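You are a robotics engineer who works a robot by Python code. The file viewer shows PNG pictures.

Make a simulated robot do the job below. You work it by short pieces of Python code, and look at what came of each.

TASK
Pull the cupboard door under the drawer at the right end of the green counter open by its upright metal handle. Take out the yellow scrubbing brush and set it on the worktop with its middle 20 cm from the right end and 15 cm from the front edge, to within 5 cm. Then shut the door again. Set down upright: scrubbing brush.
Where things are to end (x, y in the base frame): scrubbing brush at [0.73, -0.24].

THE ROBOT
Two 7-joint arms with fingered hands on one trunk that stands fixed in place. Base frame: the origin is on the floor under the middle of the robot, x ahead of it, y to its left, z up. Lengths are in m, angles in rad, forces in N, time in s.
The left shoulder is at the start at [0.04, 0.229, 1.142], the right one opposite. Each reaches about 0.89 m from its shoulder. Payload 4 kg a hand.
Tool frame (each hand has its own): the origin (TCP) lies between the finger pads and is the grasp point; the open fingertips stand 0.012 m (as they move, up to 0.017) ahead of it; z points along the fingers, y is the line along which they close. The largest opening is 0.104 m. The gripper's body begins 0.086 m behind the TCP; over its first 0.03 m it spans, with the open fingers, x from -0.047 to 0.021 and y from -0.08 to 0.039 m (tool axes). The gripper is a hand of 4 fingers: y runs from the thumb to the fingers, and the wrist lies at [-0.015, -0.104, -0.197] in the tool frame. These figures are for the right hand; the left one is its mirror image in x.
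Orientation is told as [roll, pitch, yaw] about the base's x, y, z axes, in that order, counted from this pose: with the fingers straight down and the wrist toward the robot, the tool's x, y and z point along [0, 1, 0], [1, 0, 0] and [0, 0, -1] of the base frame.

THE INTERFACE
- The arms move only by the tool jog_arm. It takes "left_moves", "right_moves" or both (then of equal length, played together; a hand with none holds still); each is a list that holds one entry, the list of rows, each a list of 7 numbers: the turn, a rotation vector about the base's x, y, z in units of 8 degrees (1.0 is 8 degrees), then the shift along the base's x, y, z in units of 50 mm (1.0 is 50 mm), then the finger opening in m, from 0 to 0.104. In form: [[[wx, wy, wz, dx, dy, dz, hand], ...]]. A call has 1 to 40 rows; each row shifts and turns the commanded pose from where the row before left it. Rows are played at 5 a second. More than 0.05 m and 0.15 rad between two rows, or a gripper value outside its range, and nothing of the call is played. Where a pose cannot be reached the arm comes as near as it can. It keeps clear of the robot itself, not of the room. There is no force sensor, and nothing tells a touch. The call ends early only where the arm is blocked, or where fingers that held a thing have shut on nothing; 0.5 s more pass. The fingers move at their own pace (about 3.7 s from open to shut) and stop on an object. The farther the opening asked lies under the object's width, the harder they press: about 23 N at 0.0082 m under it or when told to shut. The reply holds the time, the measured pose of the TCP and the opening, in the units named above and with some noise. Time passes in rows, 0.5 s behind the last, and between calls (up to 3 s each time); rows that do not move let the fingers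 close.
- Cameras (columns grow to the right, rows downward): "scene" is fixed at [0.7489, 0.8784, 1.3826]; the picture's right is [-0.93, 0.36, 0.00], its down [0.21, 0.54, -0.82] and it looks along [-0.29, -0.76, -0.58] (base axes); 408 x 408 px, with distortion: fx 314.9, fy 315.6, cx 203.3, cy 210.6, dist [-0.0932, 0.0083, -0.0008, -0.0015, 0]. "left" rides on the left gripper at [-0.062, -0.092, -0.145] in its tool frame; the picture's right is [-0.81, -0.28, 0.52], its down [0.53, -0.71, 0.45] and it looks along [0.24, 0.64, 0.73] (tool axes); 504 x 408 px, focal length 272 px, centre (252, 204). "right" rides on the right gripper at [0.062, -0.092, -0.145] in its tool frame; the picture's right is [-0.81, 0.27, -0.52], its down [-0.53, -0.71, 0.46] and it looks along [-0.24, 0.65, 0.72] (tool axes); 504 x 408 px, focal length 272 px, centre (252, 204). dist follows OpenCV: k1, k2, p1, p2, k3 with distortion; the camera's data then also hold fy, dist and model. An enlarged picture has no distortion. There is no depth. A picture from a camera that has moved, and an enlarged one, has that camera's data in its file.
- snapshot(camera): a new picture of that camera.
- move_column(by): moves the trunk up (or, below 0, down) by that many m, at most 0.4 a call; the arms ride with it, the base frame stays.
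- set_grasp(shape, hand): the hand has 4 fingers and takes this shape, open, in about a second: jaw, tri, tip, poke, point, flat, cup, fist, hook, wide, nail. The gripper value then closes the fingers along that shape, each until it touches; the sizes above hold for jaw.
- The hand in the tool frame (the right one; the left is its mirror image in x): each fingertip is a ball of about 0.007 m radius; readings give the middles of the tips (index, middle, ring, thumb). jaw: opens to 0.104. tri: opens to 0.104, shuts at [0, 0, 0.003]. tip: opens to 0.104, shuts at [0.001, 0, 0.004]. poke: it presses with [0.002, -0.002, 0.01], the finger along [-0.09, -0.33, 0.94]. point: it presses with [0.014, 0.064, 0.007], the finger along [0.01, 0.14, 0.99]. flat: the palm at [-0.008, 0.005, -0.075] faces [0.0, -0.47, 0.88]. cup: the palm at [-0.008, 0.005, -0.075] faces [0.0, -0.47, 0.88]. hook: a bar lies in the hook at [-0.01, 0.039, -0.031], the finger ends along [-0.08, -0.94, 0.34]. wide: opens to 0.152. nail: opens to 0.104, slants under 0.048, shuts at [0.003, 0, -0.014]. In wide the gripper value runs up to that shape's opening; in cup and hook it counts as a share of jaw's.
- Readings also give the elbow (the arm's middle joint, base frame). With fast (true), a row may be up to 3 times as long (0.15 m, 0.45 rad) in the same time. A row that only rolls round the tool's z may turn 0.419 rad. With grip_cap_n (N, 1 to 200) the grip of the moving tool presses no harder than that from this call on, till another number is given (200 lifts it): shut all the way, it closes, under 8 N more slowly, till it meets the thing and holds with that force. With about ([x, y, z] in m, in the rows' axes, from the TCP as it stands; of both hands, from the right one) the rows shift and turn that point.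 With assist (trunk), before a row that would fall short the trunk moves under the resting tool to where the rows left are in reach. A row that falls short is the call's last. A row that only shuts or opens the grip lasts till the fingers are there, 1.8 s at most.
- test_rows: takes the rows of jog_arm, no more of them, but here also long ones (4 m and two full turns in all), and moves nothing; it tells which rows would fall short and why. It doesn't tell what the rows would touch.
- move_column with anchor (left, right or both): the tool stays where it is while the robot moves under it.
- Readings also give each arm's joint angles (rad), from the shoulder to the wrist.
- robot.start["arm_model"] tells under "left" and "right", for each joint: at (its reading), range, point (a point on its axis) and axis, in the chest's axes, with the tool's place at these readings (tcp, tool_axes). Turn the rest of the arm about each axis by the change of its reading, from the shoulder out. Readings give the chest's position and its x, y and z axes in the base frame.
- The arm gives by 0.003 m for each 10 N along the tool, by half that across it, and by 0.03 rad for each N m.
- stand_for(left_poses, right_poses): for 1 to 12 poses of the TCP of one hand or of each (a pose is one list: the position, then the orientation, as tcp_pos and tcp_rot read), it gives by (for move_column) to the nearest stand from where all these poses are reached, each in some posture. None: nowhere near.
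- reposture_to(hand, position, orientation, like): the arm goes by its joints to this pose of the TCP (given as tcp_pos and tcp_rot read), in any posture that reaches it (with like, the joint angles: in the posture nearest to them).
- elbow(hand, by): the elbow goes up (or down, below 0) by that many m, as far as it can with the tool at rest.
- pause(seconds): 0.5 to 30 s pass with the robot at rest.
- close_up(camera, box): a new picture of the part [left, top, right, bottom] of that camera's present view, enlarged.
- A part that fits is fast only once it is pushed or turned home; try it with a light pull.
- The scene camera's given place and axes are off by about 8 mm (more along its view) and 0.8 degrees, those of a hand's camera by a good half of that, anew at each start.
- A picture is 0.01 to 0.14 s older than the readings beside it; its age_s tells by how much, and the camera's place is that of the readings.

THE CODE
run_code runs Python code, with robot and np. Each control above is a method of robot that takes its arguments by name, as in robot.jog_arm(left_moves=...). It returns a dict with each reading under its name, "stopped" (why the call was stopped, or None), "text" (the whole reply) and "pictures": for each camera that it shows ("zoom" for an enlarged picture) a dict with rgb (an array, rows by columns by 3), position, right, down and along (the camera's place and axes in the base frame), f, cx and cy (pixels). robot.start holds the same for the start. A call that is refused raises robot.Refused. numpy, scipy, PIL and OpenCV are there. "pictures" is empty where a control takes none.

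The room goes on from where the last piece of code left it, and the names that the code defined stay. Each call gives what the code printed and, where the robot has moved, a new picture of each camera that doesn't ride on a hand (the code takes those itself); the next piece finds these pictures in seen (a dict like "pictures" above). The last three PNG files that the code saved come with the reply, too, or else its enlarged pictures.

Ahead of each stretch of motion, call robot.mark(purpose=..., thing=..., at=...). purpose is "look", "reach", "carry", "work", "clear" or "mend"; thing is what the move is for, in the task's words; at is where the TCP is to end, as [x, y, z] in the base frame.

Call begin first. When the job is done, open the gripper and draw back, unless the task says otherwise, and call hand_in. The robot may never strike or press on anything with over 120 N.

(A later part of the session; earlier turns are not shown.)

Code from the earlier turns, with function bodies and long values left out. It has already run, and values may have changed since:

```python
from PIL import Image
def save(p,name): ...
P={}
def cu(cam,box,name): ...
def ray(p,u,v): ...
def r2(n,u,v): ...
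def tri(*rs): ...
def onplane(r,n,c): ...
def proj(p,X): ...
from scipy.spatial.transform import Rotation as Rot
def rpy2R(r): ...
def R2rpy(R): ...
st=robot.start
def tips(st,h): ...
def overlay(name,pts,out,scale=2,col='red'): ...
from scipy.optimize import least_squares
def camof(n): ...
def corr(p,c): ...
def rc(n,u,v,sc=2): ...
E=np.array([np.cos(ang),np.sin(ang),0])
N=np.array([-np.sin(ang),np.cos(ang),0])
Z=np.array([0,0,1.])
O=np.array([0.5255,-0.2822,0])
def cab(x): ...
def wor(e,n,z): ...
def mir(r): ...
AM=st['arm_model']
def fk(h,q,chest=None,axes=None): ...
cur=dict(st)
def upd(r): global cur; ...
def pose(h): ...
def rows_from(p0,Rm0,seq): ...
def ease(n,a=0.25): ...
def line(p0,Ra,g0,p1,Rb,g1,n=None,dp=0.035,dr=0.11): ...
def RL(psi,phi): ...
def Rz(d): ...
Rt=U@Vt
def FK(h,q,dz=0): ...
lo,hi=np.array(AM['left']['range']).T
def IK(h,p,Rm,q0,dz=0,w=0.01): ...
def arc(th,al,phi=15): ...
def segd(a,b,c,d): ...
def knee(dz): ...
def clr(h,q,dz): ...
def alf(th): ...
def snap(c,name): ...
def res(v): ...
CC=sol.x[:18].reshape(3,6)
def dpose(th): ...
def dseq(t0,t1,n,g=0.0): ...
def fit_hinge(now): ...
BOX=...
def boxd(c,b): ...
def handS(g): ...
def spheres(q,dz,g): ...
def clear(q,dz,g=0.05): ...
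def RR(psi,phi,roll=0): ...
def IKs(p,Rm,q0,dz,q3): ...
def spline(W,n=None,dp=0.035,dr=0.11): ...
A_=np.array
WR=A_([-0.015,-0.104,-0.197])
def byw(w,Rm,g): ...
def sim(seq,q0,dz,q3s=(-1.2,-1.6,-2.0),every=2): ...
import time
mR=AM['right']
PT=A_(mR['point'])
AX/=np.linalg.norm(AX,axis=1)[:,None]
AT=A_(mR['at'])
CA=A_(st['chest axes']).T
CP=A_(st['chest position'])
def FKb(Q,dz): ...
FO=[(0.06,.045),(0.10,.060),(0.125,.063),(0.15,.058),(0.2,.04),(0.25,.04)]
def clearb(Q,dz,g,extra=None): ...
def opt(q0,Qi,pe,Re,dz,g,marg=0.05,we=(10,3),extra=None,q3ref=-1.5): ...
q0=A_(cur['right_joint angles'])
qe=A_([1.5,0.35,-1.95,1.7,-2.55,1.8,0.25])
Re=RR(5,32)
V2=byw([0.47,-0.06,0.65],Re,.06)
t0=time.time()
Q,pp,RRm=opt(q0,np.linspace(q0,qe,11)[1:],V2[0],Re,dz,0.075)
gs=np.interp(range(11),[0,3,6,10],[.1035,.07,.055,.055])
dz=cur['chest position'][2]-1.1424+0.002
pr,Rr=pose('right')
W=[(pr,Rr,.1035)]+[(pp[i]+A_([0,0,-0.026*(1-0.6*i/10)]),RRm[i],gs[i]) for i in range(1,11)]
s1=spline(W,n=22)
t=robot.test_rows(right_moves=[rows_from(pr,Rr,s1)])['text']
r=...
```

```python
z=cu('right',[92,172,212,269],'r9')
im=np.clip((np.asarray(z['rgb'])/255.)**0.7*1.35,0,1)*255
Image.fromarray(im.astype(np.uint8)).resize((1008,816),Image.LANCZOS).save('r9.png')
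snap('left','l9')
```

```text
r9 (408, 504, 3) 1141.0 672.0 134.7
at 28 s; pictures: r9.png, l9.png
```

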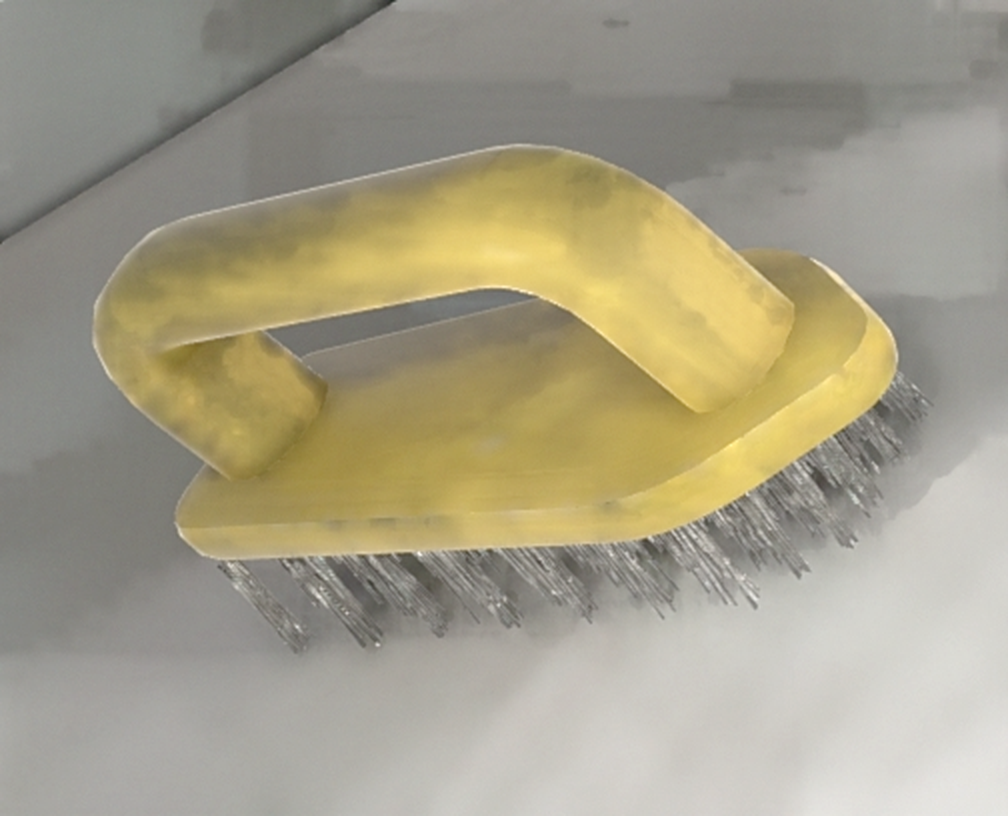

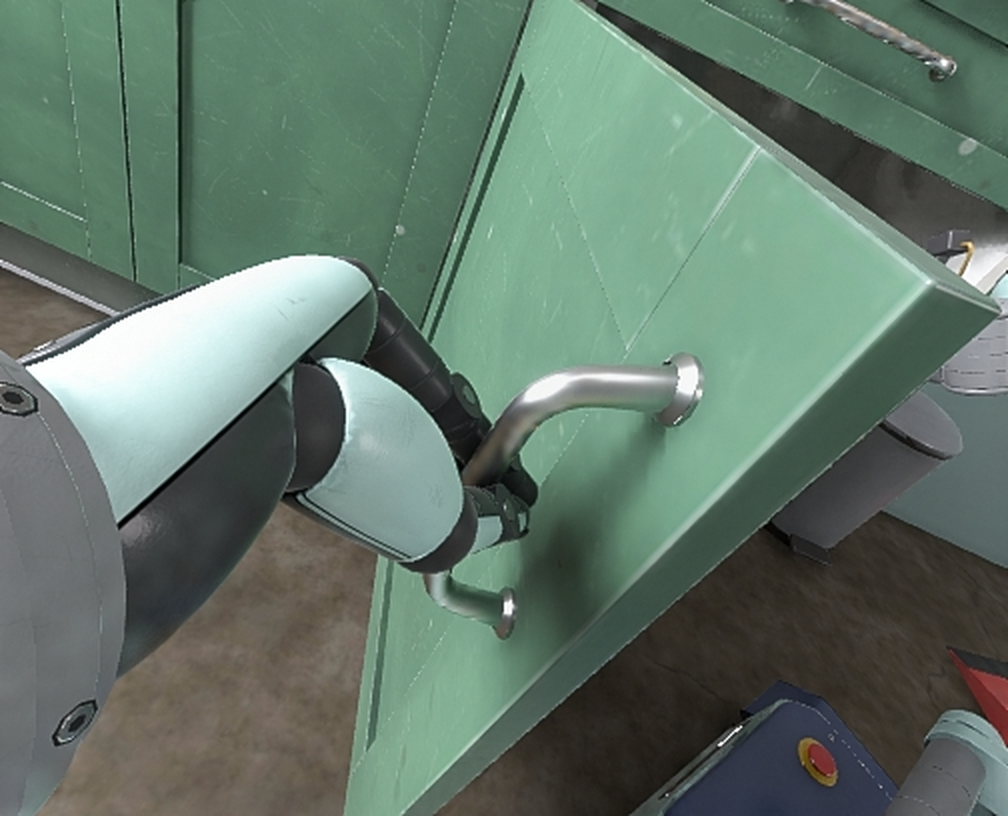

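```python
for n,a,b in [('post foot L',(705,412),(580,383)),('shoulder',(625,497),(550,448)),('nose',(863,335),(690,335)),('rear bristle',(300,650),(163,672)),('bristle',(750,602),(530,543))]:
    print(n,tri(rc('r9',*a),rc('s7',*b)))
for zz in (0.474,0.478):
  print(zz)
  for n,uv in [('post L',(705,412)),('post front',(768,375)),('post R',(792,305)),('nose',(863,335)),('shoulder',(625,497)),('rearL',(180,525)),('rear post L',(235,478)),('rear post front',(295,440)),('rear post R',(326,388)),('R shoulder',(775,249)),('rear R',(300,358))]: print('  ',n,onplane(rc('r9',*uv),Z,zz))
for uv in [(300,650),(372,645),(512,625),(750,602),(850,545),(925,410)]: print(onplane(rc('r9',*uv),Z,0.442))
print('back corners',cab(onplane(rc('r8',127,433),Z,0.442)),cab(onplane(rc('r8',497,210),Z,0.442)),'front edge',cab(onplane(rc('r8',300,763),Z,0.442)))
print('side edge',cab(onplane(rc('r8',862,100),N,N@O-0.02)),cab(onplane(rc('r8',985,100),N,N@O)))
```

```text
post foot L (array([ 0.8599, -0.244 ,  0.478 ]), [0.0019, 0.0019])
shoulder (array([ 0.8704, -0.2271,  0.4734]), [0.0007, 0.0007])
nose (array([ 0.8301, -0.2574,  0.4782]), [0.0009, 0.0009])
rear bristle (array([ 0.9775, -0.2085,  0.4448]), [0.0009, 0.0009])
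bristle (array([ 0.8834, -0.2384,  0.4301]), [0.0024, 0.0024])
0.474
   post L [ 0.8632 -0.245   0.474 ]
   post front [ 0.8537 -0.2535  0.474 ]
   post R [ 0.8596 -0.2705  0.474 ]
   nose [ 0.8368 -0.2626  0.474 ]
   shoulder [ 0.8686 -0.2258  0.474 ]
   rearL [ 0.9908 -0.2155  0.474 ]
   rear post L [ 0.9854 -0.2275  0.474 ]
   rear post front [ 0.9759 -0.2375  0.474 ]
   rear post R [ 0.9798 -0.2514  0.474 ]
   R shoulder [ 0.8745 -0.2855  0.474 ]
   rear R [ 0.9976 -0.2599  0.474 ]
0.478
   post L [ 0.8573 -0.2415  0.478 ]
   post front [ 0.848  -0.2499  0.478 ]
   post R [ 0.8538 -0.2666  0.478 ]
   nose [ 0.8314 -0.2588  0.478 ]
   shoulder [ 0.8626 -0.2227  0.478 ]
   rearL [ 0.9824 -0.2126  0.478 ]
   rear post L [ 0.9772 -0.2244  0.478 ]
   rear post front [ 0.9678 -0.2342  0.478 ]
   rear post R [ 0.9717 -0.2478  0.478 ]
   R shoulder [ 0.8684 -0.2812  0.478 ]
   rear R [ 0.9891 -0.2562  0.478 ]
[ 0.9809 -0.2092  0.442 ]
[ 0.9599 -0.2118  0.442 ]
[ 0.9234 -0.219   0.442 ]
[ 0.8651 -0.2277  0.442 ]
[ 0.8494 -0.2412  0.442 ]
[ 0.8511 -0.2731  0.442 ]
back corners [ 0.575  -0.5771  0.442 ] [ 0.0156 -0.5684  0.442 ] front edge [ 0.3426 -0.0297  0.442 ]
side edge [ 0.01   -0.02    0.5979] [-1.670e-02  1.000e-04  5.854e-01]
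at 28 s; pictures: none, as the robot has not moved
```

```python
ba=np.radians(8.7);bu=A_([np.cos(ba),np.sin(ba),0]);bn=A_([-np.sin(ba),np.cos(ba),0]);b0=A_([0.859,-0.256,0.476])
for uv in [(748,358),(690,305),(620,250),(570,225),(510,216),(400,238),(300,258),(200,282),(140,325)]: print(uv,onplane(rc('r9',*uv),bn,bn@b0))
sh=FK('right',cur['right_joint angles'],dz)[2][1];print(sh,FK('right',cur['right_joint angles'],dz)[0])
qq=A_([1.4,0.1,-2.0,0.5,-2.6,0.85,-0.1])
for zt in (0.508,0.515):
 for phi in (22,28):
  for psi in (0,4,8,12):
    Rm=RR(psi,phi);s_=0.04
    while np.linalg.norm(b0+bu*s_+[0,0,zt-.476]+Rm@WR-sh)>0.660:s_-=0.0005
    p=b0+bu*s_+[0,0,zt-.476];q,er=IKs(p,Rm,qq,dz,-2.0);print(zt,phi,psi,p.round(4),q.round(2),clear(q,dz,0.026),clearb(q[None],dz,0.03)[0][0,12:].round(3))
```

```text
(748, 358) [ 0.859  -0.256   0.4758]
(690, 305) [ 0.8616 -0.2556  0.49  ]
(620, 250) [ 0.8662 -0.2549  0.5046]
(570, 225) [ 0.8717 -0.2541  0.5119]
(510, 216) [ 0.8818 -0.2525  0.5163]
(400, 238) [ 0.9079 -0.2485  0.5165]
(300, 258) [ 0.9331 -0.2447  0.5167]
(200, 282) [ 0.9605 -0.2405  0.516 ]
(140, 325) [ 0.985  -0.2367  0.509 ]
[ 0.05301971 -0.23803834  0.7968035 ] [ 0.65513336 -0.14612947  0.54939161]
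0.508 22 0 [ 0.8541 -0.2568  0.508 ] [ 1.3   0.04 -2.    0.39 -2.76  0.96  0.07] (0.025, 'side', 'fore0.15') [0.073 0.084 0.082 0.083 0.043 0.029 0.027 0.034 0.048 0.078]
0.508 22 4 [ 0.8625 -0.2555  0.508 ] [ 1.3   0.06 -2.    0.38 -2.79  0.88  0.06] (0.016, 'side2', 'fore0.15') [0.073 0.082 0.082 0.074 0.034 0.019 0.018 0.026 0.043 0.075]
0.508 22 8 [ 0.8699 -0.2543  0.508 ] [ 1.3   0.08 -2.    0.38 -2.82  0.79  0.06] (0.006, 'side2', 'fore0.15') [0.073 0.081 0.082 0.065 0.024 0.009 0.008 0.018 0.037 0.072]
0.508 22 12 [ 0.8758 -0.2534  0.508 ] [ 1.31  0.1  -2.01  0.38 -2.84  0.71  0.06] (-0.004, 'side2', 'fore0.15') [ 0.073  0.081  0.082  0.056  0.014 -0.002 -0.002  0.01   0.032  0.069]
0.508 28 0 [ 0.8536 -0.2568  0.508 ] [ 1.33  0.04 -2.    0.39 -2.63  0.96 -0.09] (0.024, 'side2', 'fore0.15') [0.089 0.088 0.071 0.065 0.038 0.029 0.026 0.032 0.045 0.075]
0.508 28 4 [ 0.862  -0.2555  0.508 ] [ 1.34  0.06 -2.    0.39 -2.64  0.88 -0.11] (0.015, 'side2', 'fore0.15') [0.089 0.088 0.071 0.065 0.036 0.02  0.017 0.025 0.04  0.072]
0.508 28 8 [ 0.8694 -0.2544  0.508 ] [ 1.34  0.08 -2.    0.38 -2.66  0.8  -0.13] (0.006, 'side2', 'fore0.15') [0.089 0.088 0.071 0.065 0.027 0.01  0.008 0.017 0.035 0.069]
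0.508 28 12 [ 0.8753 -0.2535  0.508 ] [ 1.34  0.1  -2.    0.39 -2.68  0.72 -0.14] (-0.005, 'side2', 'fore0.15') [ 0.089  0.088  0.071  0.061  0.017  0.    -0.003  0.008  0.029  0.066]
0.515 22 0 [ 0.8565 -0.2564  0.515 ] [ 1.31  0.04 -2.    0.39 -2.75  0.96  0.06] (0.025, 'side2', 'fore0.15') [0.08  0.09  0.075 0.077 0.044 0.029 0.027 0.034 0.047 0.077]
0.515 22 4 [ 0.8649 -0.2551  0.515 ] [ 1.32  0.06 -2.    0.39 -2.77  0.88  0.05] (0.015, 'side2', 'fore0.15') [0.08  0.089 0.075 0.076 0.035 0.019 0.017 0.026 0.042 0.074]
0.515 22 8 [ 0.8723 -0.254   0.515 ] [ 1.32  0.08 -2.    0.38 -2.8   0.79  0.04] (0.006, 'side2', 'fore0.15') [0.08  0.088 0.075 0.067 0.025 0.009 0.008 0.018 0.036 0.071]
0.515 22 12 [ 0.8783 -0.2531  0.515 ] [ 1.32  0.1  -2.    0.39 -2.83  0.71  0.05] (-0.005, 'side2', 'fore0.15') [ 0.08   0.088  0.075  0.058  0.015 -0.001 -0.003  0.009  0.03   0.067]
0.515 28 0 [ 0.856  -0.2565  0.515 ] [ 1.35  0.04 -2.    0.38 -2.62  0.96 -0.1 ] (0.023, 'drawer', 'fore0.15') [0.096 0.081 0.064 0.059 0.032 0.024 0.025 0.033 0.045 0.075]
0.515 28 4 [ 0.8644 -0.2552  0.515 ] [ 1.35  0.06 -2.    0.38 -2.63  0.88 -0.12] (0.016, 'side2', 'fore0.15') [0.096 0.081 0.064 0.058 0.03  0.021 0.018 0.025 0.04  0.072]
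0.515 28 8 [ 0.8714 -0.2541  0.515 ] [ 1.35  0.08 -2.    0.39 -2.65  0.8  -0.14] (0.005, 'side2', 'fore0.15') [0.096 0.081 0.064 0.058 0.027 0.011 0.007 0.016 0.033 0.068]
0.515 28 12 [ 0.8778 -0.2531  0.515 ] [ 1.35  0.1  -2.    0.38 -2.66  0.72 -0.16] (-0.004, 'side2', 'fore0.15') [ 0.096  0.081  0.064  0.058  0.018  0.001 -0.002  0.008  0.029  0.065]
at 28 s; pictures: none, as the robot has not moved
```

```python
BOX['side2']=([-0.024,-0.6,0],[0.015,-0.019,0.87])
pr,Rr=pose('right')
def onax(x,z): return b0+bu*(x-b0[0])/bu[0]+[0,0,z-0.476]
Wm=byw([0.585,-0.055,0.62],RR(-9,29),.055)
Wp=(onax(0.825,0.527)+[0,0.004,0],RR(-10,26),.055)
sA=spline([(pr,Rr,.055),Wm,Wp],n=11)
for x,psi in [(0.862,4),(0.865,4),(0.865,6),(0.868,6),(0.868,8),(0.871,8),(0.871,10)]:
    sB=line(Wp[0],Wp[1],.055,onax(x,0.511),RR(psi,26),.055,n=7)
    print(x,psi,np.linalg.norm(sB[-1][0]+sB[-1][1]@WR-sh).round(4),robot.test_rows(right_moves=[rows_from(pr,Rr,sA+sB)])['text'].split('\n')[0][:130])
sB=line(Wp[0],Wp[1],.055,onax(0.868,0.511),RR(7,26),.055,n=7)
sim(sA+sB,cur['right_joint angles'],dz,q3s=(-1.8,-2.2),every=1)
```

```text
0.862 4 0.6583 right hand would fall short: row 17 (row 17: the arm is stretched; short by 0.009 m and 0.035 rad; no clear posture reaches the la
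0.865 4 0.6611 right hand would fall short: row 16, 18 (row 16: the arm is stretched; short by 0.01 m and 0.035 rad; no clear posture reaches the
0.865 6 0.6575 right hand would fall short: row 17 (row 17: the arm is stretched; short by 0.008 m and 0.035 rad; no clear posture reaches the la
0.868 6 0.6604 right hand would fall short: row 16, 17 (row 16: the arm is stretched; short by 0.008 m and 0.035 rad; no clear posture reaches th
0.868 8 0.6571 right hand would fall short: row 17 (row 17: the arm is stretched; short by 0.007 m and 0.035 rad; no clear posture reaches the la
0.871 8 0.66 right hand would fall short: row 16, 18 (row 16: the arm is stretched; short by 0.007 m and 0.035 rad; no clear posture reaches th
0.871 10 0.6569 right hand would fall short: row 17 (row 17: the arm is stretched; short by 0.004 m and 0.017 rad; no clear posture reaches the la
q3 -1.8
   1 [ 0.66  -0.149  0.548] [ 1.52  0.36 -1.96  1.67 -2.68  1.76  0.19] 0.0 (0.042, 'side', 'fore0.25')
   2 [ 0.677 -0.155  0.546] [ 1.44  0.35 -1.86  1.58 -2.74  1.78  0.12] 0.0 (0.04, 'side', 'fore0.25')
   3 [ 0.698 -0.162  0.544] [ 1.4   0.32 -1.8   1.45 -2.78  1.77  0.08] 0.0 (0.038, 'side', 'fore0.25')
   4 [ 0.719 -0.171  0.541] [ 1.39  0.27 -1.8   1.32 -2.77  1.74  0.08] 0.0 (0.036, 'side', 'fore0.25')
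   5 [ 0.739 -0.181  0.539] [ 1.39  0.23 -1.8   1.18 -2.76  1.69  0.07] 0.0 (0.037, 'side', 'fore0.25')
   6 [ 0.757 -0.193  0.536] [ 1.38  0.2  -1.8   1.06 -2.76  1.63  0.06] 0.0 (0.037, 'side', 'fore0.25')
   7 [ 0.775 -0.207  0.534] [ 1.37  0.17 -1.8   0.95 -2.77  1.56  0.04] 0.0 (0.037, 'side', 'fore0.25')
   8 [ 0.791 -0.223  0.532] [ 1.36  0.16 -1.8   0.85 -2.78  1.48  0.03] 0.0 (0.034, 'drawer', 'fore0.15')
   9 [ 0.808 -0.239  0.529] [ 1.35  0.14 -1.8   0.74 -2.79  1.39  0.01] 0.0 (0.03, 'drawer', 'fore0.15')
   10 [ 0.82  -0.252  0.528] [ 1.34  0.11 -1.8   0.63 -2.8   1.31 -0.01] 0.0 (0.028, 'drawer', 'fore0.15')
   11 [ 0.825 -0.257  0.527] [ 1.33  0.09 -1.8   0.57 -2.8   1.28 -0.02] 0.0 (0.029, 'drawer', 'fore0.15')
   12 [ 0.828 -0.257  0.526] [ 1.33  0.1  -1.8   0.57 -2.8   1.25 -0.03] 0.0 (0.028, 'drawer', 'fore0.15')
   13 [ 0.835 -0.257  0.523] [ 1.33  0.11 -1.8   0.57 -2.82  1.19 -0.04] 0.0 (0.025, 'side', 'fore0.15')
   14 [ 0.843 -0.256  0.52 ] [ 1.32  0.11 -1.8   0.55 -2.83  1.12 -0.05] 0.0 (0.019, 'side', 'fore0.15')
   15 [ 0.85  -0.256  0.518] [ 1.32  0.12 -1.8   0.53 -2.84  1.05 -0.07] 0.0 (0.014, 'side', 'fore0.15')
   16 [ 0.858 -0.255  0.515] [ 1.31  0.11 -1.82  0.49 -2.84  0.97 -0.08] 0.0 (0.01, 'side', 'fore0.15')
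   17 [ 0.865 -0.255  0.512] [ 1.31  0.1  -1.83  0.44 -2.84  0.88 -0.1 ] 0.0 (0.007, 'side', 'fore0.15')
   18 [ 0.868 -0.255  0.511] [ 1.3   0.1  -1.83  0.41 -2.84  0.84 -0.11] 0.0 (0.006, 'side', 'fore0.15')
q3 -2.2
   1 [ 0.66  -0.149  0.548] [ 1.67  0.29 -2.16  1.67 -2.51  1.68  0.33] 0.0 (0.042, 'side', 'fore0.25')
   2 [ 0.677 -0.155  0.546] [ 1.68  0.24 -2.2   1.58 -2.46  1.64  0.35] 0.0 (0.038, 'top', 'elbow')
   3 [ 0.698 -0.162  0.544] [ 1.65  0.21 -2.2   1.45 -2.44  1.62  0.34] 0.0 (0.038, 'top', 'elbow')
   4 [ 0.719 -0.171  0.541] [ 1.63  0.17 -2.2   1.32 -2.41  1.59  0.31] 0.0 (0.042, 'top', 'elbow')
   5 [ 0.739 -0.181  0.539] [ 1.6   0.13 -2.2   1.18 -2.4   1.56  0.28] 0.0 (0.044, 'drawer', 'fore0.15')
   6 [ 0.757 -0.193  0.536] [ 1.57  0.11 -2.2   1.06 -2.4   1.51  0.25] 0.0 (0.037, 'drawer', 'fore0.15')
   7 [ 0.775 -0.207  0.534] [ 1.54  0.1  -2.2   0.95 -2.41  1.46  0.21] 0.0 (0.03, 'drawer', 'fore0.15')
   8 [ 0.791 -0.223  0.532] [ 1.51  0.09 -2.2   0.85 -2.43  1.39  0.18] 0.0 (0.023, 'drawer', 'fore0.15')
   9 [ 0.808 -0.239  0.529] [ 1.48  0.08 -2.2   0.74 -2.44  1.32  0.14] 0.0 (0.019, 'drawer', 'fore0.15')
   10 [ 0.82  -0.252  0.528] [ 1.45  0.06 -2.2   0.63 -2.44  1.25  0.11] 0.0 (0.018, 'drawer', 'fore0.15')
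   11 [ 0.825 -0.257  0.527] [ 1.43  0.05 -2.2   0.57 -2.44  1.22  0.09] 0.0 (0.018, 'drawer', 'fore0.15')
   12 [ 0.828 -0.257  0.526] [ 1.43  0.05 -2.2   0.57 -2.45  1.19  0.08] 0.0 (0.018, 'drawer', 'fore0.15')
   13 [ 0.835 -0.257  0.523] [ 1.43  0.06 -2.2   0.57 -2.47  1.14  0.07] 0.0 (0.016, 'drawer', 'fore0.15')
   14 [ 0.843 -0.256  0.52 ] [ 1.42  0.07 -2.2   0.55 -2.5   1.07  0.06] 0.0 (0.015, 'drawer', 'fore0.15')
   15 [ 0.85  -0.256  0.518] [ 1.41  0.08 -2.2   0.53 -2.52  1.    0.05] 0.0 (0.015, 'drawer', 'fore0.15')
   16 [ 0.858 -0.255  0.515] [ 1.4   0.08 -2.2   0.49 -2.53  0.93  0.03] 0.0 (0.016, 'side', 'fore0.15')
   17 [ 0.865 -0.255  0.512] [ 1.38  0.07 -2.2   0.44 -2.55  0.84  0.  ] 0.0 (0.013, 'side2', 'fore0.15')
   18 [ 0.868 -0.255  0.511] [ 1.37  0.07 -2.2   0.41 -2.55  0.81 -0.01] 0.0 (0.011, 'side', 'fore0.15')
at 28 s; pictures: scene
```

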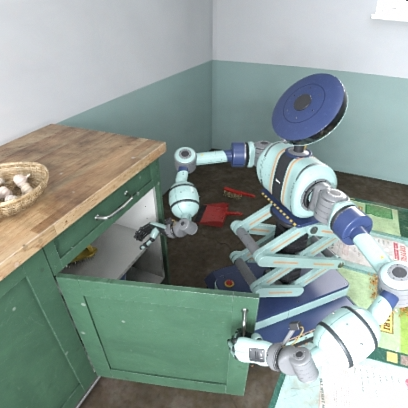

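```python
Wp=(onax(0.825,0.525)+[0,0.004,0],RR(-10,25),.055)
sA=spline([(pr,Rr,.055),Wm,Wp],n=11)
t=robot.test_rows(right_moves=[rows_from(pr,Rr,sA)])['text'];print(t)
if t.startswith('every'):
    r=upd(robot.jog_arm(right_moves=[rows_from(pr,Rr,sA)]));print(r['text'],sA[-1][0],R2rpy(sA[-1][1]))
    q=A_(cur['right_joint angles']);print(clear(q,dz),FK('right',q,dz)[0])
    snap('right','r10');cu('scene',[60,150,220,310],'s10')
```

```text
every row is in reach
right fingertips at the last pose, as now bent (base frame): [[0.824, -0.291, 0.528], [0.817, -0.29, 0.513], [0.806, -0.29, 0.5], [0.833, -0.223, 0.523]]
time: 30.7
left_tcp_pos: [0.471, 0.4158, 0.6003]
left_tcp_rot: [-0.954, -0.004, -0.251]
left_gripper_width: 0.0
left_shape: jaw
left_fingertips: [[-0.0054, 0.002, 0.0034], [0.0122, 0.0046, 0.0034], [0.0278, 0.0061, -0.0006], [0.001, -0.0062, 0.0019]]
left_joint angles: [1.639, 1.471, -1.948, 1.431, 2.829, -1.042, -0.511]
left_elbow: [0.1014, 0.5696, 0.7916]
right_tcp_pos: [0.8251, -0.2565, 0.524]
right_tcp_rot: [1.133, -0.007, -1.748]
right_gripper_width: 0.0549
right_shape: jaw
right_fingertips: [[0.006, 0.0346, 0.0041], [-0.011, 0.0337, 0.0041], [-0.0264, 0.0355, -0.0004], [-0.0001, -0.0351, 0.0037]]
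right_joint angles: [1.375, 0.042, -2.049, 0.513, -2.59, 1.223, 0.052]
right_elbow: [0.3774, -0.2159, 0.7174]
right joints allow a turn about the tool's z of: [0.175, -0.873]
trunk travel left (down, up): [-0.001, 0.506]
chest position: [0.0108, -0.0093, 0.8006]
chest axes: [[0.9999, 0.0004, -0.0137], [-0.0002, 0.9999, 0.0118], [0.0137, -0.0118, 0.9998]] [ 0.825      -0.25720273  0.525     ] [ 1.13446401  0.         -1.74532925]
(0.029, 'drawer', 'fore0.15') [ 0.82703839 -0.25654564  0.52400296]
s10 (408, 408, 3) 782.1 365.9 153.6
at 31 s; pictures: scene, r10.png, s10.png
```

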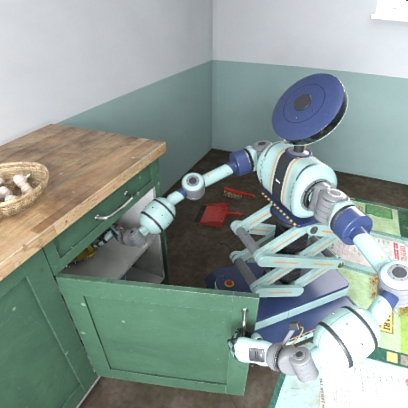

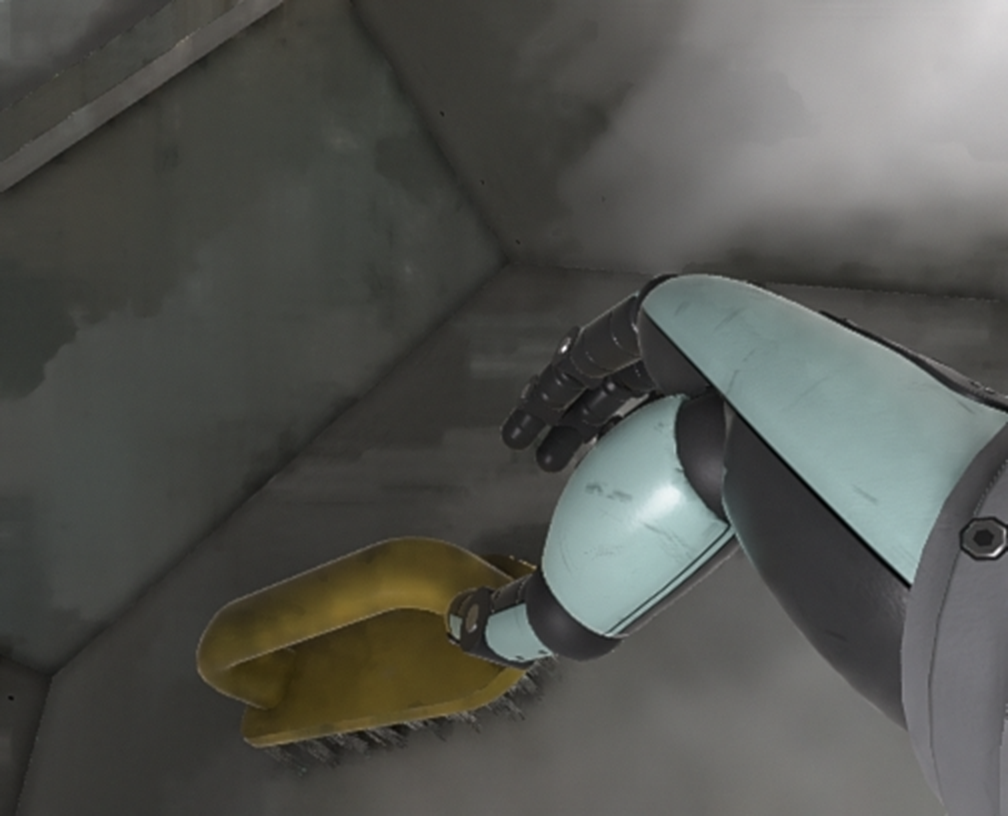

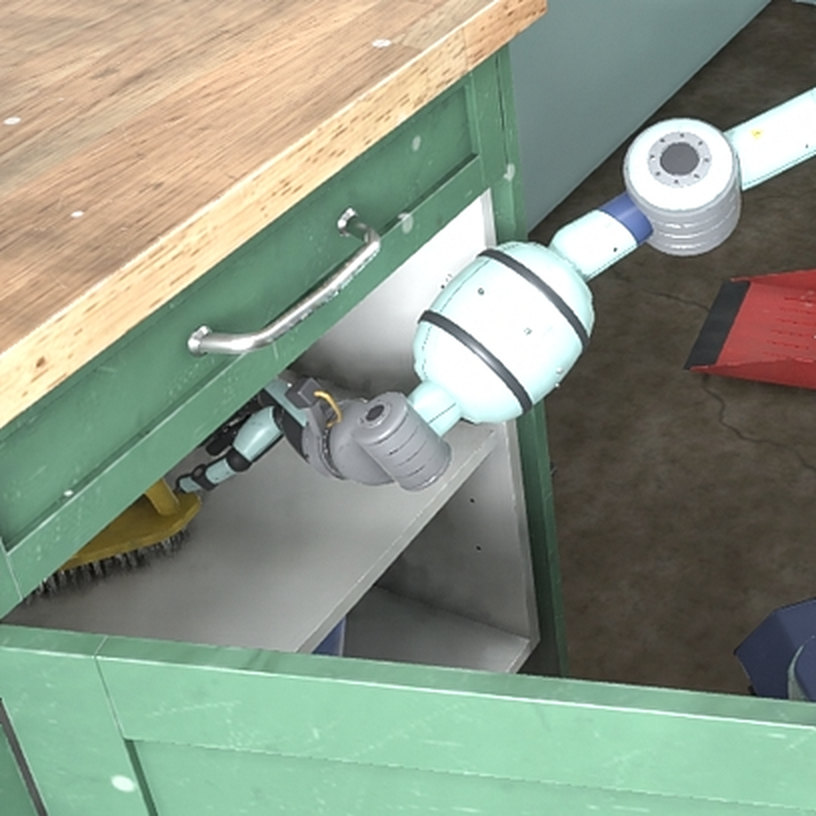

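```python
cl=A_([[0.859,-0.256,0.476],[0.8616,-0.2556,0.49],[0.8662,-0.2549,0.5046],[0.8717,-0.2541,0.5119],[0.8818,-0.2525,0.5163],[0.9079,-0.2485,0.5165],[0.9331,-0.2447,0.5167],[0.9605,-0.2405,0.516],[0.985,-0.2367,0.509],[0.9866,-0.214,0.476],[0.8656,-0.2242,0.476],[0.9813,-0.226,0.476],[0.8714,-0.2834,.476]])
z=cu('right',[90,230,300,400],'r11');zc=corr(z,CC[2]);zc['rgb']=np.clip((np.asarray(z['rgb'])/255.)**0.7*1.3,0,1)*255;P['tmp']=zc
overlay('tmp',np.vstack([cl,tips(cur,'right')]),'r11.png')
_,_,pts,_=FK('right',q,dz);u=pts[4]-pts[5];u/=np.linalg.norm(u);pk=corr(P['s10'],CC[0])
for d in (0,.05,.1,.15,.2,.25): x=pts[5]+u*d;print(d,(proj(pk,x)*2).round(),cab(x))
pr,Rr=pose('right')
for x,psi in [(0.866,5),(0.866,7),(0.868,7),(0.868,9)]:
  for n in (4,6,9,13):
    sB=line(pr,Rr,.055,onax(x,0.511),RR(psi,25),.048,n=n)
    print(x,psi,n,np.linalg.norm(sB[-1][0]+sB[-1][1]@WR-sh).round(4),robot.test_rows(right_moves=[rows_from(pr,Rr,sB)])['text'].split('\n')[0][:120])
```

```text
r11 (408, 504, 3) 652.0 388.8 -62.4
0 [[402. 443.]] [0.2115 0.0176 0.5934]
0.05 [[444. 397.]] [0.168  0.0322 0.6135]
0.1 [[486. 352.]] [0.1246 0.0467 0.6335]
0.15 [[526. 308.]] [0.0812 0.0613 0.6536]
0.2 [[566. 265.]] [0.0378 0.0759 0.6736]
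0.25 [[604. 223.]] [-0.0056  0.0904  0.6937]
0.866 5 4 0.6601 right hand would fall short: row 3 (row 3: the arm is stretched; short by 0.008 m and 0.035 rad; no clear posture reache
0.866 5 6 0.6601 right hand would fall short: row 5 (row 5: the arm is stretched; short by 0.011 m and 0.052 rad; no clear posture reache
0.866 5 9 0.6601 right hand would fall short: row 7 (row 7: the arm is stretched; short by 0.007 m and 0.035 rad; no clear posture reache
0.866 5 13 0.6601 right hand would fall short: row 10 (row 10: the arm is stretched; short by 0.006 m and 0.017 rad; no clear posture reac
0.866 7 4 0.6567 right hand would fall short: row 4 (row 4: the arm is stretched; short by 0.005 m and 0.035 rad; no clear posture reache
0.866 7 6 0.6567 right hand would fall short: row 6 (row 6: the arm is stretched; short by 0.005 m and 0.035 rad; no clear posture reache
0.866 7 9 0.6567 every row is in reach
0.866 7 13 0.6567 every row is in reach
0.868 7 4 0.6586 right hand would fall short: row 4 (row 4: the arm is stretched; short by 0.01 m and 0.052 rad; no clear posture reaches
0.868 7 6 0.6586 right hand would fall short: row 5 (row 5: the arm is stretched; short by 0.008 m and 0.052 rad; no clear posture reache
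0.868 7 9 0.6586 right hand would fall short: row 8 (row 8: the arm is stretched; short by 0.006 m and 0.035 rad; no clear posture reache
0.868 7 13 0.6586 right hand would fall short: row 11 (row 11: the arm is stretched; short by 0.005 m and 0.017 rad; no clear posture reac
0.868 9 4 0.6554 every row is in reach
0.868 9 6 0.6554 every row is in reach
0.868 9 9 0.6554 every row is in reach
0.868 9 13 0.6554 every row is in reach
at 31 s; pictures: scene, r11.png
```

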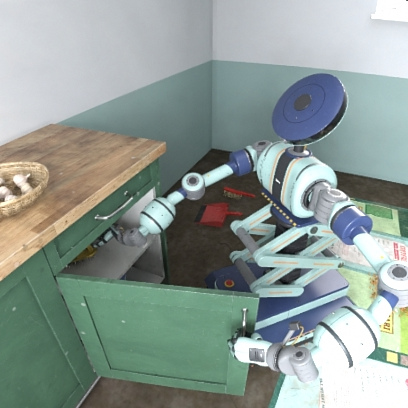

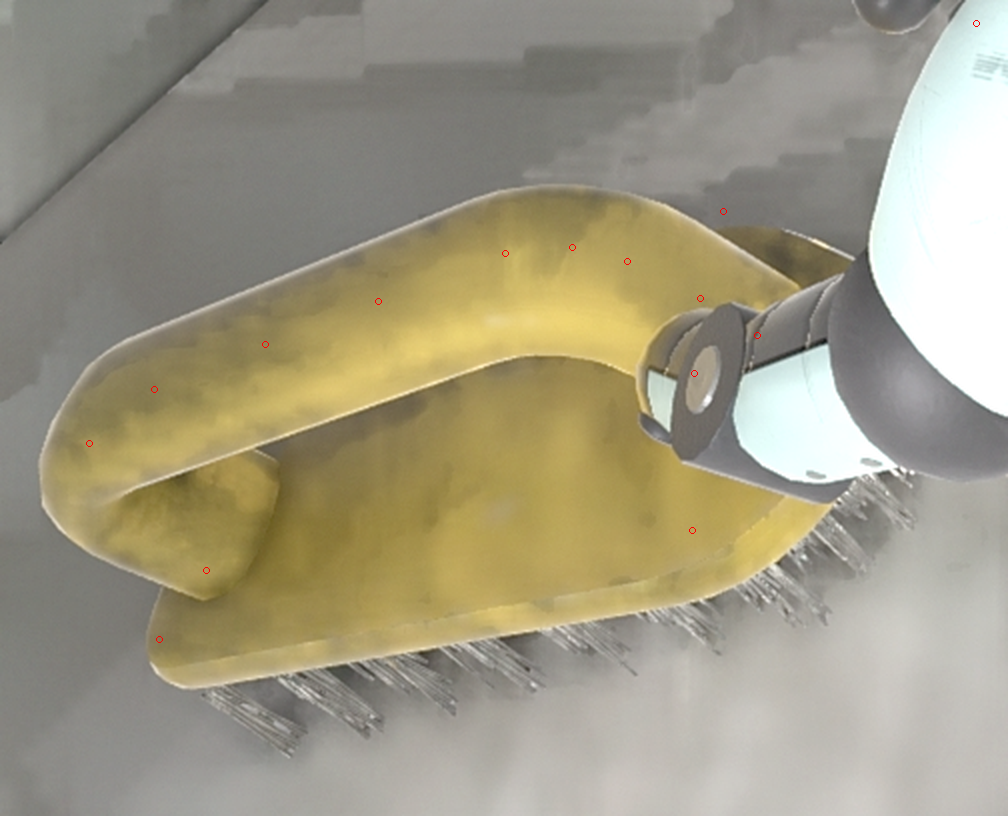

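```python
for n,a,b in [('rear post L',(235,478),(207,599)),('rear post R',(326,388),(278,462)),('rearL',(180,525),(160,668)),('shoulder',(625,497),(690,569)),('rear bristle',(300,650),(293,750)),('bristle2',(372,645),(372,733)),('bristle3',(441,635),(454,714))]:
    print(n,tri(rc('r9',*a),rc('r11',*b)),tri(r2('r9',*a),r2('r11',*b)))
print('bristle 3 views',tri(rc('r9',300,650),rc('r11',293,750),rc('s7',163,672)))
for zz in (0.474,0.478):
  print(zz,[onplane(rc('r11',*uv),Z,zz) for uv in [(207,599),(278,462),(160,668),(690,569),(735,226)]])
print('bristles',[onplane(rc('r11',*uv),Z,0.442) for uv in [(293,750),(372,733),(720,650),(825,620)]])
for dy in (0,0.003,0.006):
  print(dy,[onplane(rc('r11',*uv),bn,bn@b0+dy).tolist() for uv in [(680,303),(620,281),(545,270),(470,284),(380,322),(170,412)]])
  print('   ',[onplane(rc('r9',*uv),bn,bn@b0+dy).tolist() for uv in [(748,358),(690,305),(620,250),(570,225),(510,216),(400,238),(200,282)]])
  print('   ',[onplane(rc('s7',*uv),bn,bn@b0+dy).tolist() for uv in [(597,362),(572,322),(548,293)]])
cu('scene',[80,225,120,265],'s11');P['tmp']=corr(P['s11'],CC[0]);print(overlay('tmp',np.vstack([cl[:4],tips(cur,'right')]),'s11.png'))
```

```text
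rear post L (array([ 0.9625, -0.2174,  0.4858]), [0.0014, 0.0014]) (array([ 0.9579, -0.2185,  0.4874]), [0.0015, 0.0015])
rear post R (array([ 0.9654, -0.244 ,  0.4814]), [0.0009, 0.0009]) (array([ 0.9607, -0.2446,  0.4831]), [0.0011, 0.0011])
rearL (array([ 0.9674, -0.2062,  0.4859]), [0.0012, 0.0012]) (array([ 0.9629, -0.2076,  0.4874]), [0.0012, 0.0012])
shoulder (array([ 0.8615, -0.2194,  0.4792]), [0.0024, 0.0024]) (array([ 0.861 , -0.2211,  0.4786]), [0.0028, 0.0028])
rear bristle (array([ 0.9708, -0.2044,  0.4485]), [0.0013, 0.0013]) (array([ 0.9679, -0.2064,  0.4498]), [0.0014, 0.0014])
bristle2 (array([ 0.9524, -0.2075,  0.4473]), [0.0015, 0.0015]) (array([ 0.95  , -0.2095,  0.4483]), [0.0016, 0.0016])
bristle3 (array([ 0.931 , -0.2097,  0.4493]), [0.0016, 0.0016]) (array([ 0.9293, -0.2116,  0.4499]), [0.0017, 0.0017])
bristle 3 views (array([ 0.9765, -0.2065,  0.4455]), [0.0013, 0.0021, 0.0019])
0.474 [array([ 0.9805, -0.2216,  0.474 ]), array([ 0.9761, -0.2476,  0.474 ]), array([ 0.9858, -0.2098,  0.474 ]), array([ 0.8664, -0.2194,  0.474 ]), array([ 0.8696, -0.281 ,  0.474 ])]
0.478 [array([ 0.9748, -0.2198,  0.478 ]), array([ 0.9705, -0.2452,  0.478 ]), array([ 0.98  , -0.2083,  0.478 ]), array([ 0.8633, -0.2177,  0.478 ]), array([ 0.8665, -0.2779,  0.478 ])]
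bristles [array([ 0.9796, -0.2053,  0.442 ]), array([ 0.9592, -0.2079,  0.442 ]), array([ 0.8813, -0.2191,  0.442 ]), array([ 0.8609, -0.2229,  0.442 ])]
0 [[0.8653, -0.255, 0.4906], [0.8703, -0.2543, 0.5008], [0.879, -0.2529, 0.5094], [0.8918, -0.251, 0.5126], [0.9117, -0.2479, 0.5118], [0.9637, -0.24, 0.5093]]
    [[0.859, -0.256, 0.4758], [0.8616, -0.2556, 0.49], [0.8662, -0.2549, 0.5046], [0.8717, -0.2541, 0.5119], [0.8818, -0.2525, 0.5163], [0.9079, -0.2485, 0.5165], [0.9605, -0.2405, 0.516]]
    [[0.8554, -0.2565, 0.4762], [0.8588, -0.256, 0.4925], [0.8626, -0.2554, 0.5048]]
0.003 [[0.8622, -0.2525, 0.4943], [0.8671, -0.2517, 0.5042], [0.8756, -0.2504, 0.5127], [0.8882, -0.2485, 0.5158], [0.9076, -0.2455, 0.515], [0.9584, -0.2378, 0.5125]]
    [[0.8551, -0.2536, 0.4784], [0.8577, -0.2532, 0.4925], [0.8622, -0.2525, 0.5069], [0.8676, -0.2516, 0.5141], [0.8777, -0.2501, 0.5184], [0.9034, -0.2462, 0.5186], [0.9554, -0.2382, 0.5182]]
    [[0.8552, -0.2536, 0.4786], [0.8585, -0.253, 0.4948], [0.8623, -0.2525, 0.5071]]
0.006 [[0.8592, -0.2499, 0.498], [0.864, -0.2492, 0.5077], [0.8722, -0.2479, 0.5159], [0.8845, -0.246, 0.5189], [0.9034, -0.2431, 0.5181], [0.953, -0.2355, 0.5158]]
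    [[0.8513, -0.2511, 0.4811], [0.8538, -0.2507, 0.4949], [0.8582, -0.25, 0.5092], [0.8636, -0.2492, 0.5163], [0.8735, -0.2477, 0.5205], [0.8989, -0.2438, 0.5207], [0.9502, -0.236, 0.5203]]
    [[0.8549, -0.2506, 0.481], [0.8582, -0.25, 0.4972], [0.862, -0.2495, 0.5094]]
s11 (408, 408, 3) 3099.5 1232.7 -139.1
[[219.3927247  521.22228711]
 [193.21219292 477.13109131]
 [156.53413644 433.46349232]
 [122.62617468 416.29133543]
 [314.93210153 205.10346768]
 [362.59559024 257.23664062]
 [423.25639934 287.51637621]
 [304.56406308 428.22574985]]
at 31 s; pictures: s11.png
```

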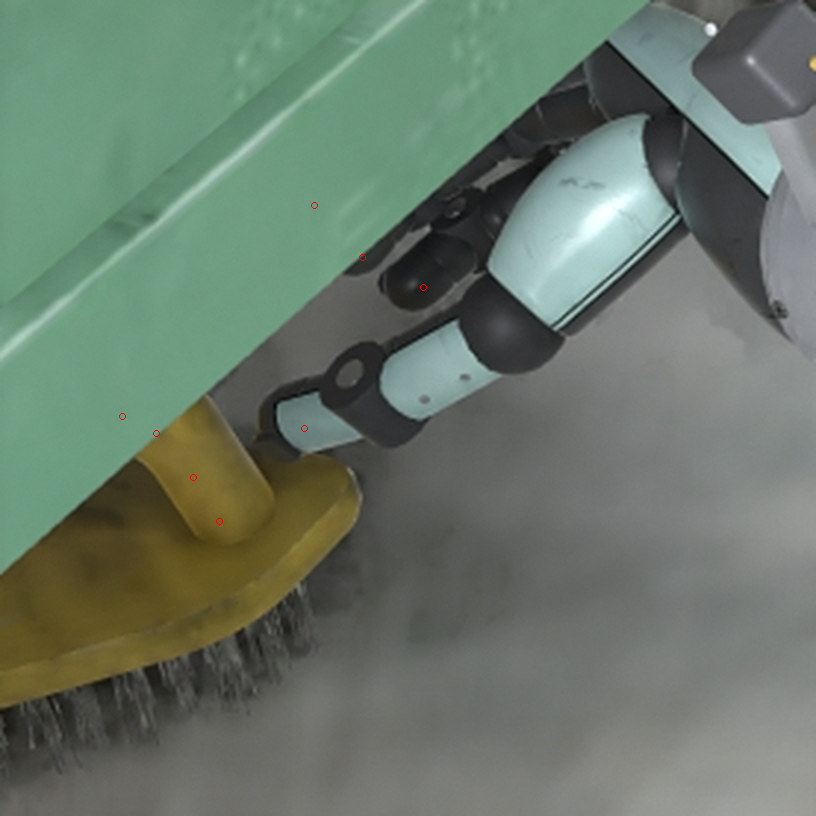

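```python
G=A_([0.862,-0.251,0.512]);RG=RR(5,25)
sB=line(pr,Rr,.055,G,RG,.048,n=8)
print(np.linalg.norm(G+RG@WR-sh));sim(sB,cur['right_joint angles'],dz,q3s=(-2.05,),every=2)
t=robot.test_rows(right_moves=[rows_from(pr,Rr,sB)])['text'];print(t)
if t.startswith('every'):
    robot.mark(purpose='reach',thing='yellow scrubbing brush',at=[float(x) for x in G])
    r=upd(robot.jog_arm(right_moves=[rows_from(pr,Rr,sB)]));print(r['text'],R2rpy(RG))
    q=A_(cur['right_joint angles']);print(clear(q,dz))
    snap('right','r12');cu('scene',[75,228,115,268],'s12')
```

```text
0.6564859037618501
q3 -2.05
   2 [ 0.832 -0.255  0.522] [ 1.38  0.07 -2.05  0.55 -2.61  1.18  0.05] 0.0 (0.026, 'drawer', 'fore0.15')
   4 [ 0.844 -0.254  0.518] [ 1.37  0.08 -2.05  0.54 -2.65  1.09  0.04] 0.0 (0.024, 'drawer', 'fore0.15')
   6 [ 0.855 -0.252  0.514] [ 1.36  0.09 -2.05  0.5  -2.68  0.97  0.02] 0.0 (0.017, 'side', 'fore0.15')
   8 [ 0.862 -0.251  0.512] [ 1.35  0.09 -2.05  0.47 -2.69  0.9   0.  ] 0.0 (0.013, 'side', 'fore0.15')
every row is in reach
right fingertips at the last pose, as now bent (base frame): [[0.87, -0.284, 0.516], [0.863, -0.285, 0.5], [0.853, -0.288, 0.488], [0.86, -0.216, 0.511]]
time: 33.1
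left_tcp_pos: [0.4712, 0.4156, 0.6002]
left_tcp_rot: [-0.956, -0.004, -0.251]
left_gripper_width: 0.0
left_shape: jaw
left_fingertips: [[-0.0054, 0.002, 0.0034], [0.0116, 0.0039, 0.0025], [0.0267, 0.007, 0.0004], [0.001, -0.0062, 0.0019]]
left_joint angles: [1.639, 1.471, -1.948, 1.429, 2.833, -1.044, -0.513]
left_elbow: [0.1014, 0.5696, 0.7916]
right_tcp_pos: [0.8601, -0.2518, 0.512]
right_tcp_rot: [1.137, 0.004, -1.492]
right_gripper_width: 0.0485
right_shape: jaw
right_fingertips: [[0.0066, 0.031, 0.0039], [-0.0115, 0.0307, 0.0037], [-0.0273, 0.0313, 0.0], [0.0004, -0.0319, 0.003]]
right_joint angles: [1.351, 0.073, -2.084, 0.443, -2.655, 0.89, 0.012]
right_elbow: [0.3745, -0.226, 0.7071]
right joints allow a turn about the tool's z of: [0.0, -0.524]
trunk travel left (down, up): [-0.001, 0.506]
chest position: [0.0109, -0.0093, 0.8005]
chest axes: [[0.9999, 0.0004, -0.0138], [-0.0002, 0.9999, 0.0118], [0.0138, -0.0118, 0.9998]] [ 1.13446401e+00  2.22044605e-16 -1.48352986e+00]
(0.016, 'side', 'fore0.15')
s12 (408, 408, 3) 3079.4 1276.7 -167.2
at 33 s; pictures: scene, r12.png, s12.png
```

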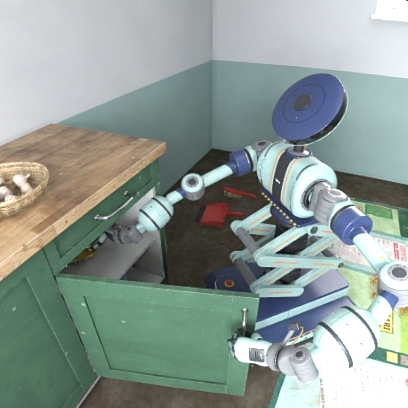

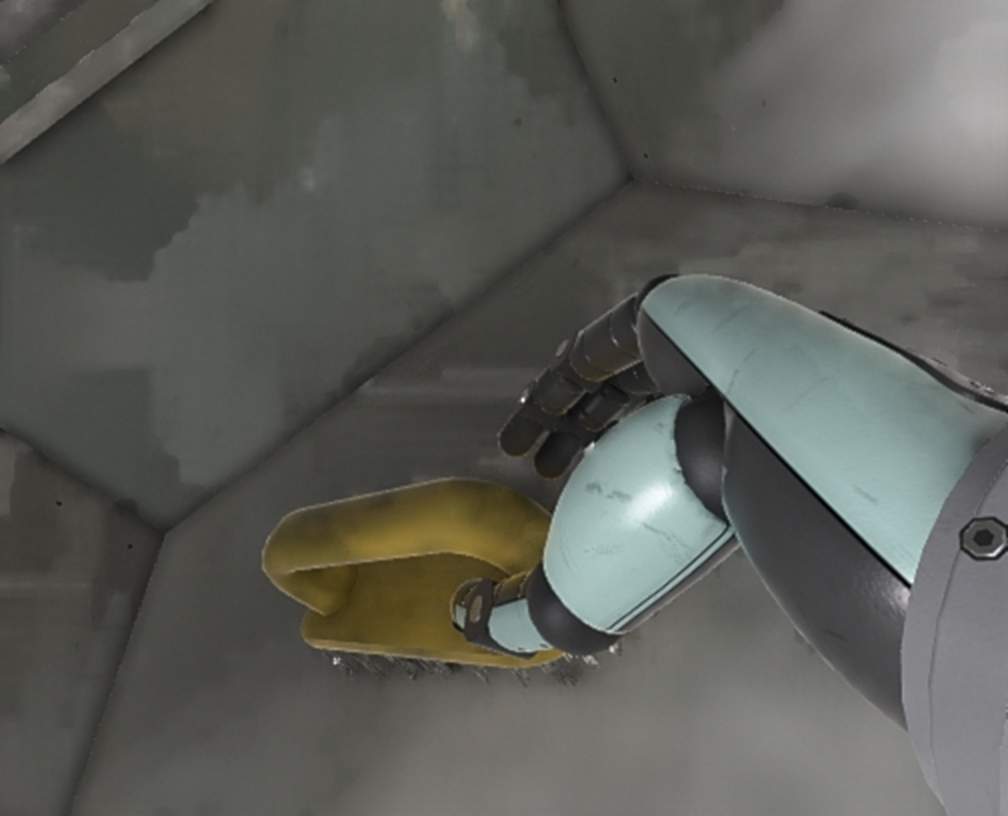

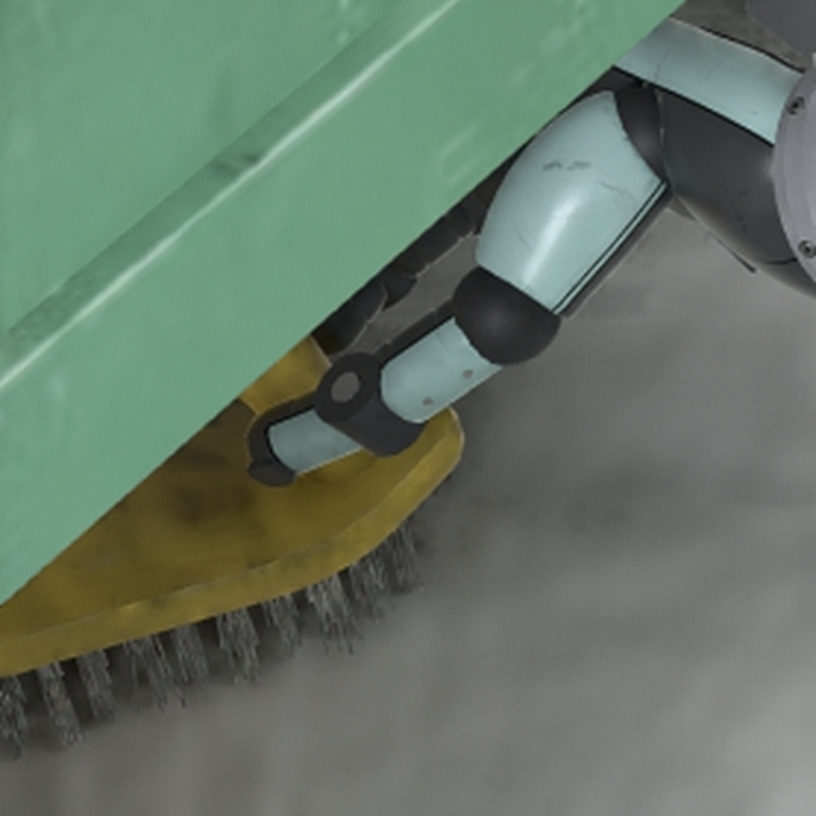

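```python
pr,Rr=pose('right')
sB=[(pr+A_([0.0018,0.0003,-0.0005]),Rz(1)@Rr,0.042),(pr+A_([0.0036,0.0006,-0.001]),Rz(2)@Rr,0.036)]
sB.append((sB[-1][0],sB[-1][1],0.0))
t=robot.test_rows(right_moves=[rows_from(pr,Rr,sB)])['text'];print(t)
if t.startswith('every'):
    r=upd(robot.jog_arm(right_moves=[rows_from(pr,Rr,sB)]));print(r['text'])
    snap('right','r13');cu('scene',[75,228,115,268],'s13')
```

```text
right hand would fall short: row 2 (row 2: the arm is stretched; short by 0.004 m and 0.017 rad; no clear posture reaches the last pose from here; with assist the robot looks for a place from which the rows are in reach)
right fingertips at the last pose, as now bent (base frame): [[0.874, -0.28, 0.515], [0.867, -0.281, 0.499], [0.857, -0.283, 0.487], [0.863, -0.218, 0.51]]
at 33 s; pictures: scene
```

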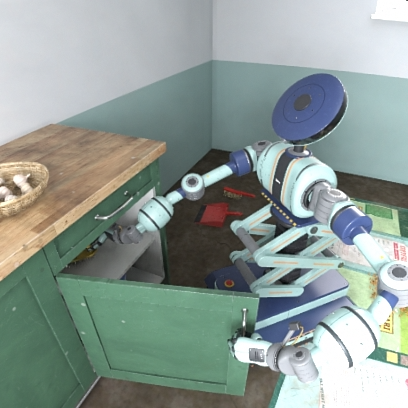

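```python
ok=None
for d,yaw in [(0.0033,2.2),(0.0033,2.6),(0.003,2.8),(0.0025,2.8)]:
    sB=[(pr+A_([d,0.0006,-0.0007])*t,Rz(yaw*t)@Rr,g) for t,g in [(0.5,0.042),(1,0.036)]];sB.append((sB[-1][0],sB[-1][1],0.0))
    t=robot.test_rows(right_moves=[rows_from(pr,Rr,sB)])['text'];print(d,yaw,t[:100])
    if t.startswith('every'): ok=sB;break
sim(ok,cur['right_joint angles'],dz,q3s=(-2.08,),every=3)
if ok:
    r=upd(robot.jog_arm(right_moves=[rows_from(pr,Rr,ok)]));print(r['text'])
    snap('right','r13');cu('scene',[75,228,115,268],'s13')
```

```text
0.0033 2.2 right hand would fall short: row 2 (row 2: the arm is stretched; short by 0.004 m and 0.017 rad; no 
0.0033 2.6 every row is in reach
right fingertips at the last pose, as now bent (base frame): [[0.874, -0.28, 0
q3 -2.08
   3 [ 0.863 -0.251  0.511] [ 1.36  0.12 -2.08  0.51 -2.69  0.87  0.03] 0.0 (0.004, 'side', 'fore0.15')
time: 34.5
left_tcp_pos: [0.4714, 0.4153, 0.6003]
left_tcp_rot: [-0.956, -0.004, -0.251]
left_gripper_width: 0.0
left_shape: jaw
left_fingertips: [[-0.0056, 0.0011, 0.0039], [0.0116, 0.0039, 0.0025], [0.0282, 0.0055, 0.0003], [0.001, -0.0062, 0.0019]]
left_joint angles: [1.639, 1.47, -1.948, 1.429, 2.833, -1.044, -0.513]
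left_elbow: [0.1014, 0.5696, 0.7916]
right_tcp_pos: [0.8653, -0.2521, 0.5126]
right_tcp_rot: [1.138, -0.003, -1.445]
right_gripper_width: 0.0271
right_shape: jaw
right_fingertips: [[0.0041, 0.0205, 0.0029], [-0.011, 0.0189, 0.0038], [-0.027, 0.0282, 0.0006], [0.0015, -0.0144, 0.001]]
right_joint angles: [1.36, 0.098, -2.096, 0.473, -2.676, 0.852, 0.021]
right_elbow: [0.3769, -0.2352, 0.7095]
right joints allow a turn about the tool's z of: [0.0, -0.524]
trunk travel left (down, up): [-0.001, 0.506]
chest position: [0.0108, -0.0093, 0.8006]
chest axes: [[0.9999, 0.0004, -0.0136], [-0.0002, 0.9999, 0.0117], [0.0136, -0.0117, 0.9998]]
s13 (408, 408, 3) 3079.4 1276.7 -167.2
at 35 s; pictures: scene, r13.png, s13.png
```

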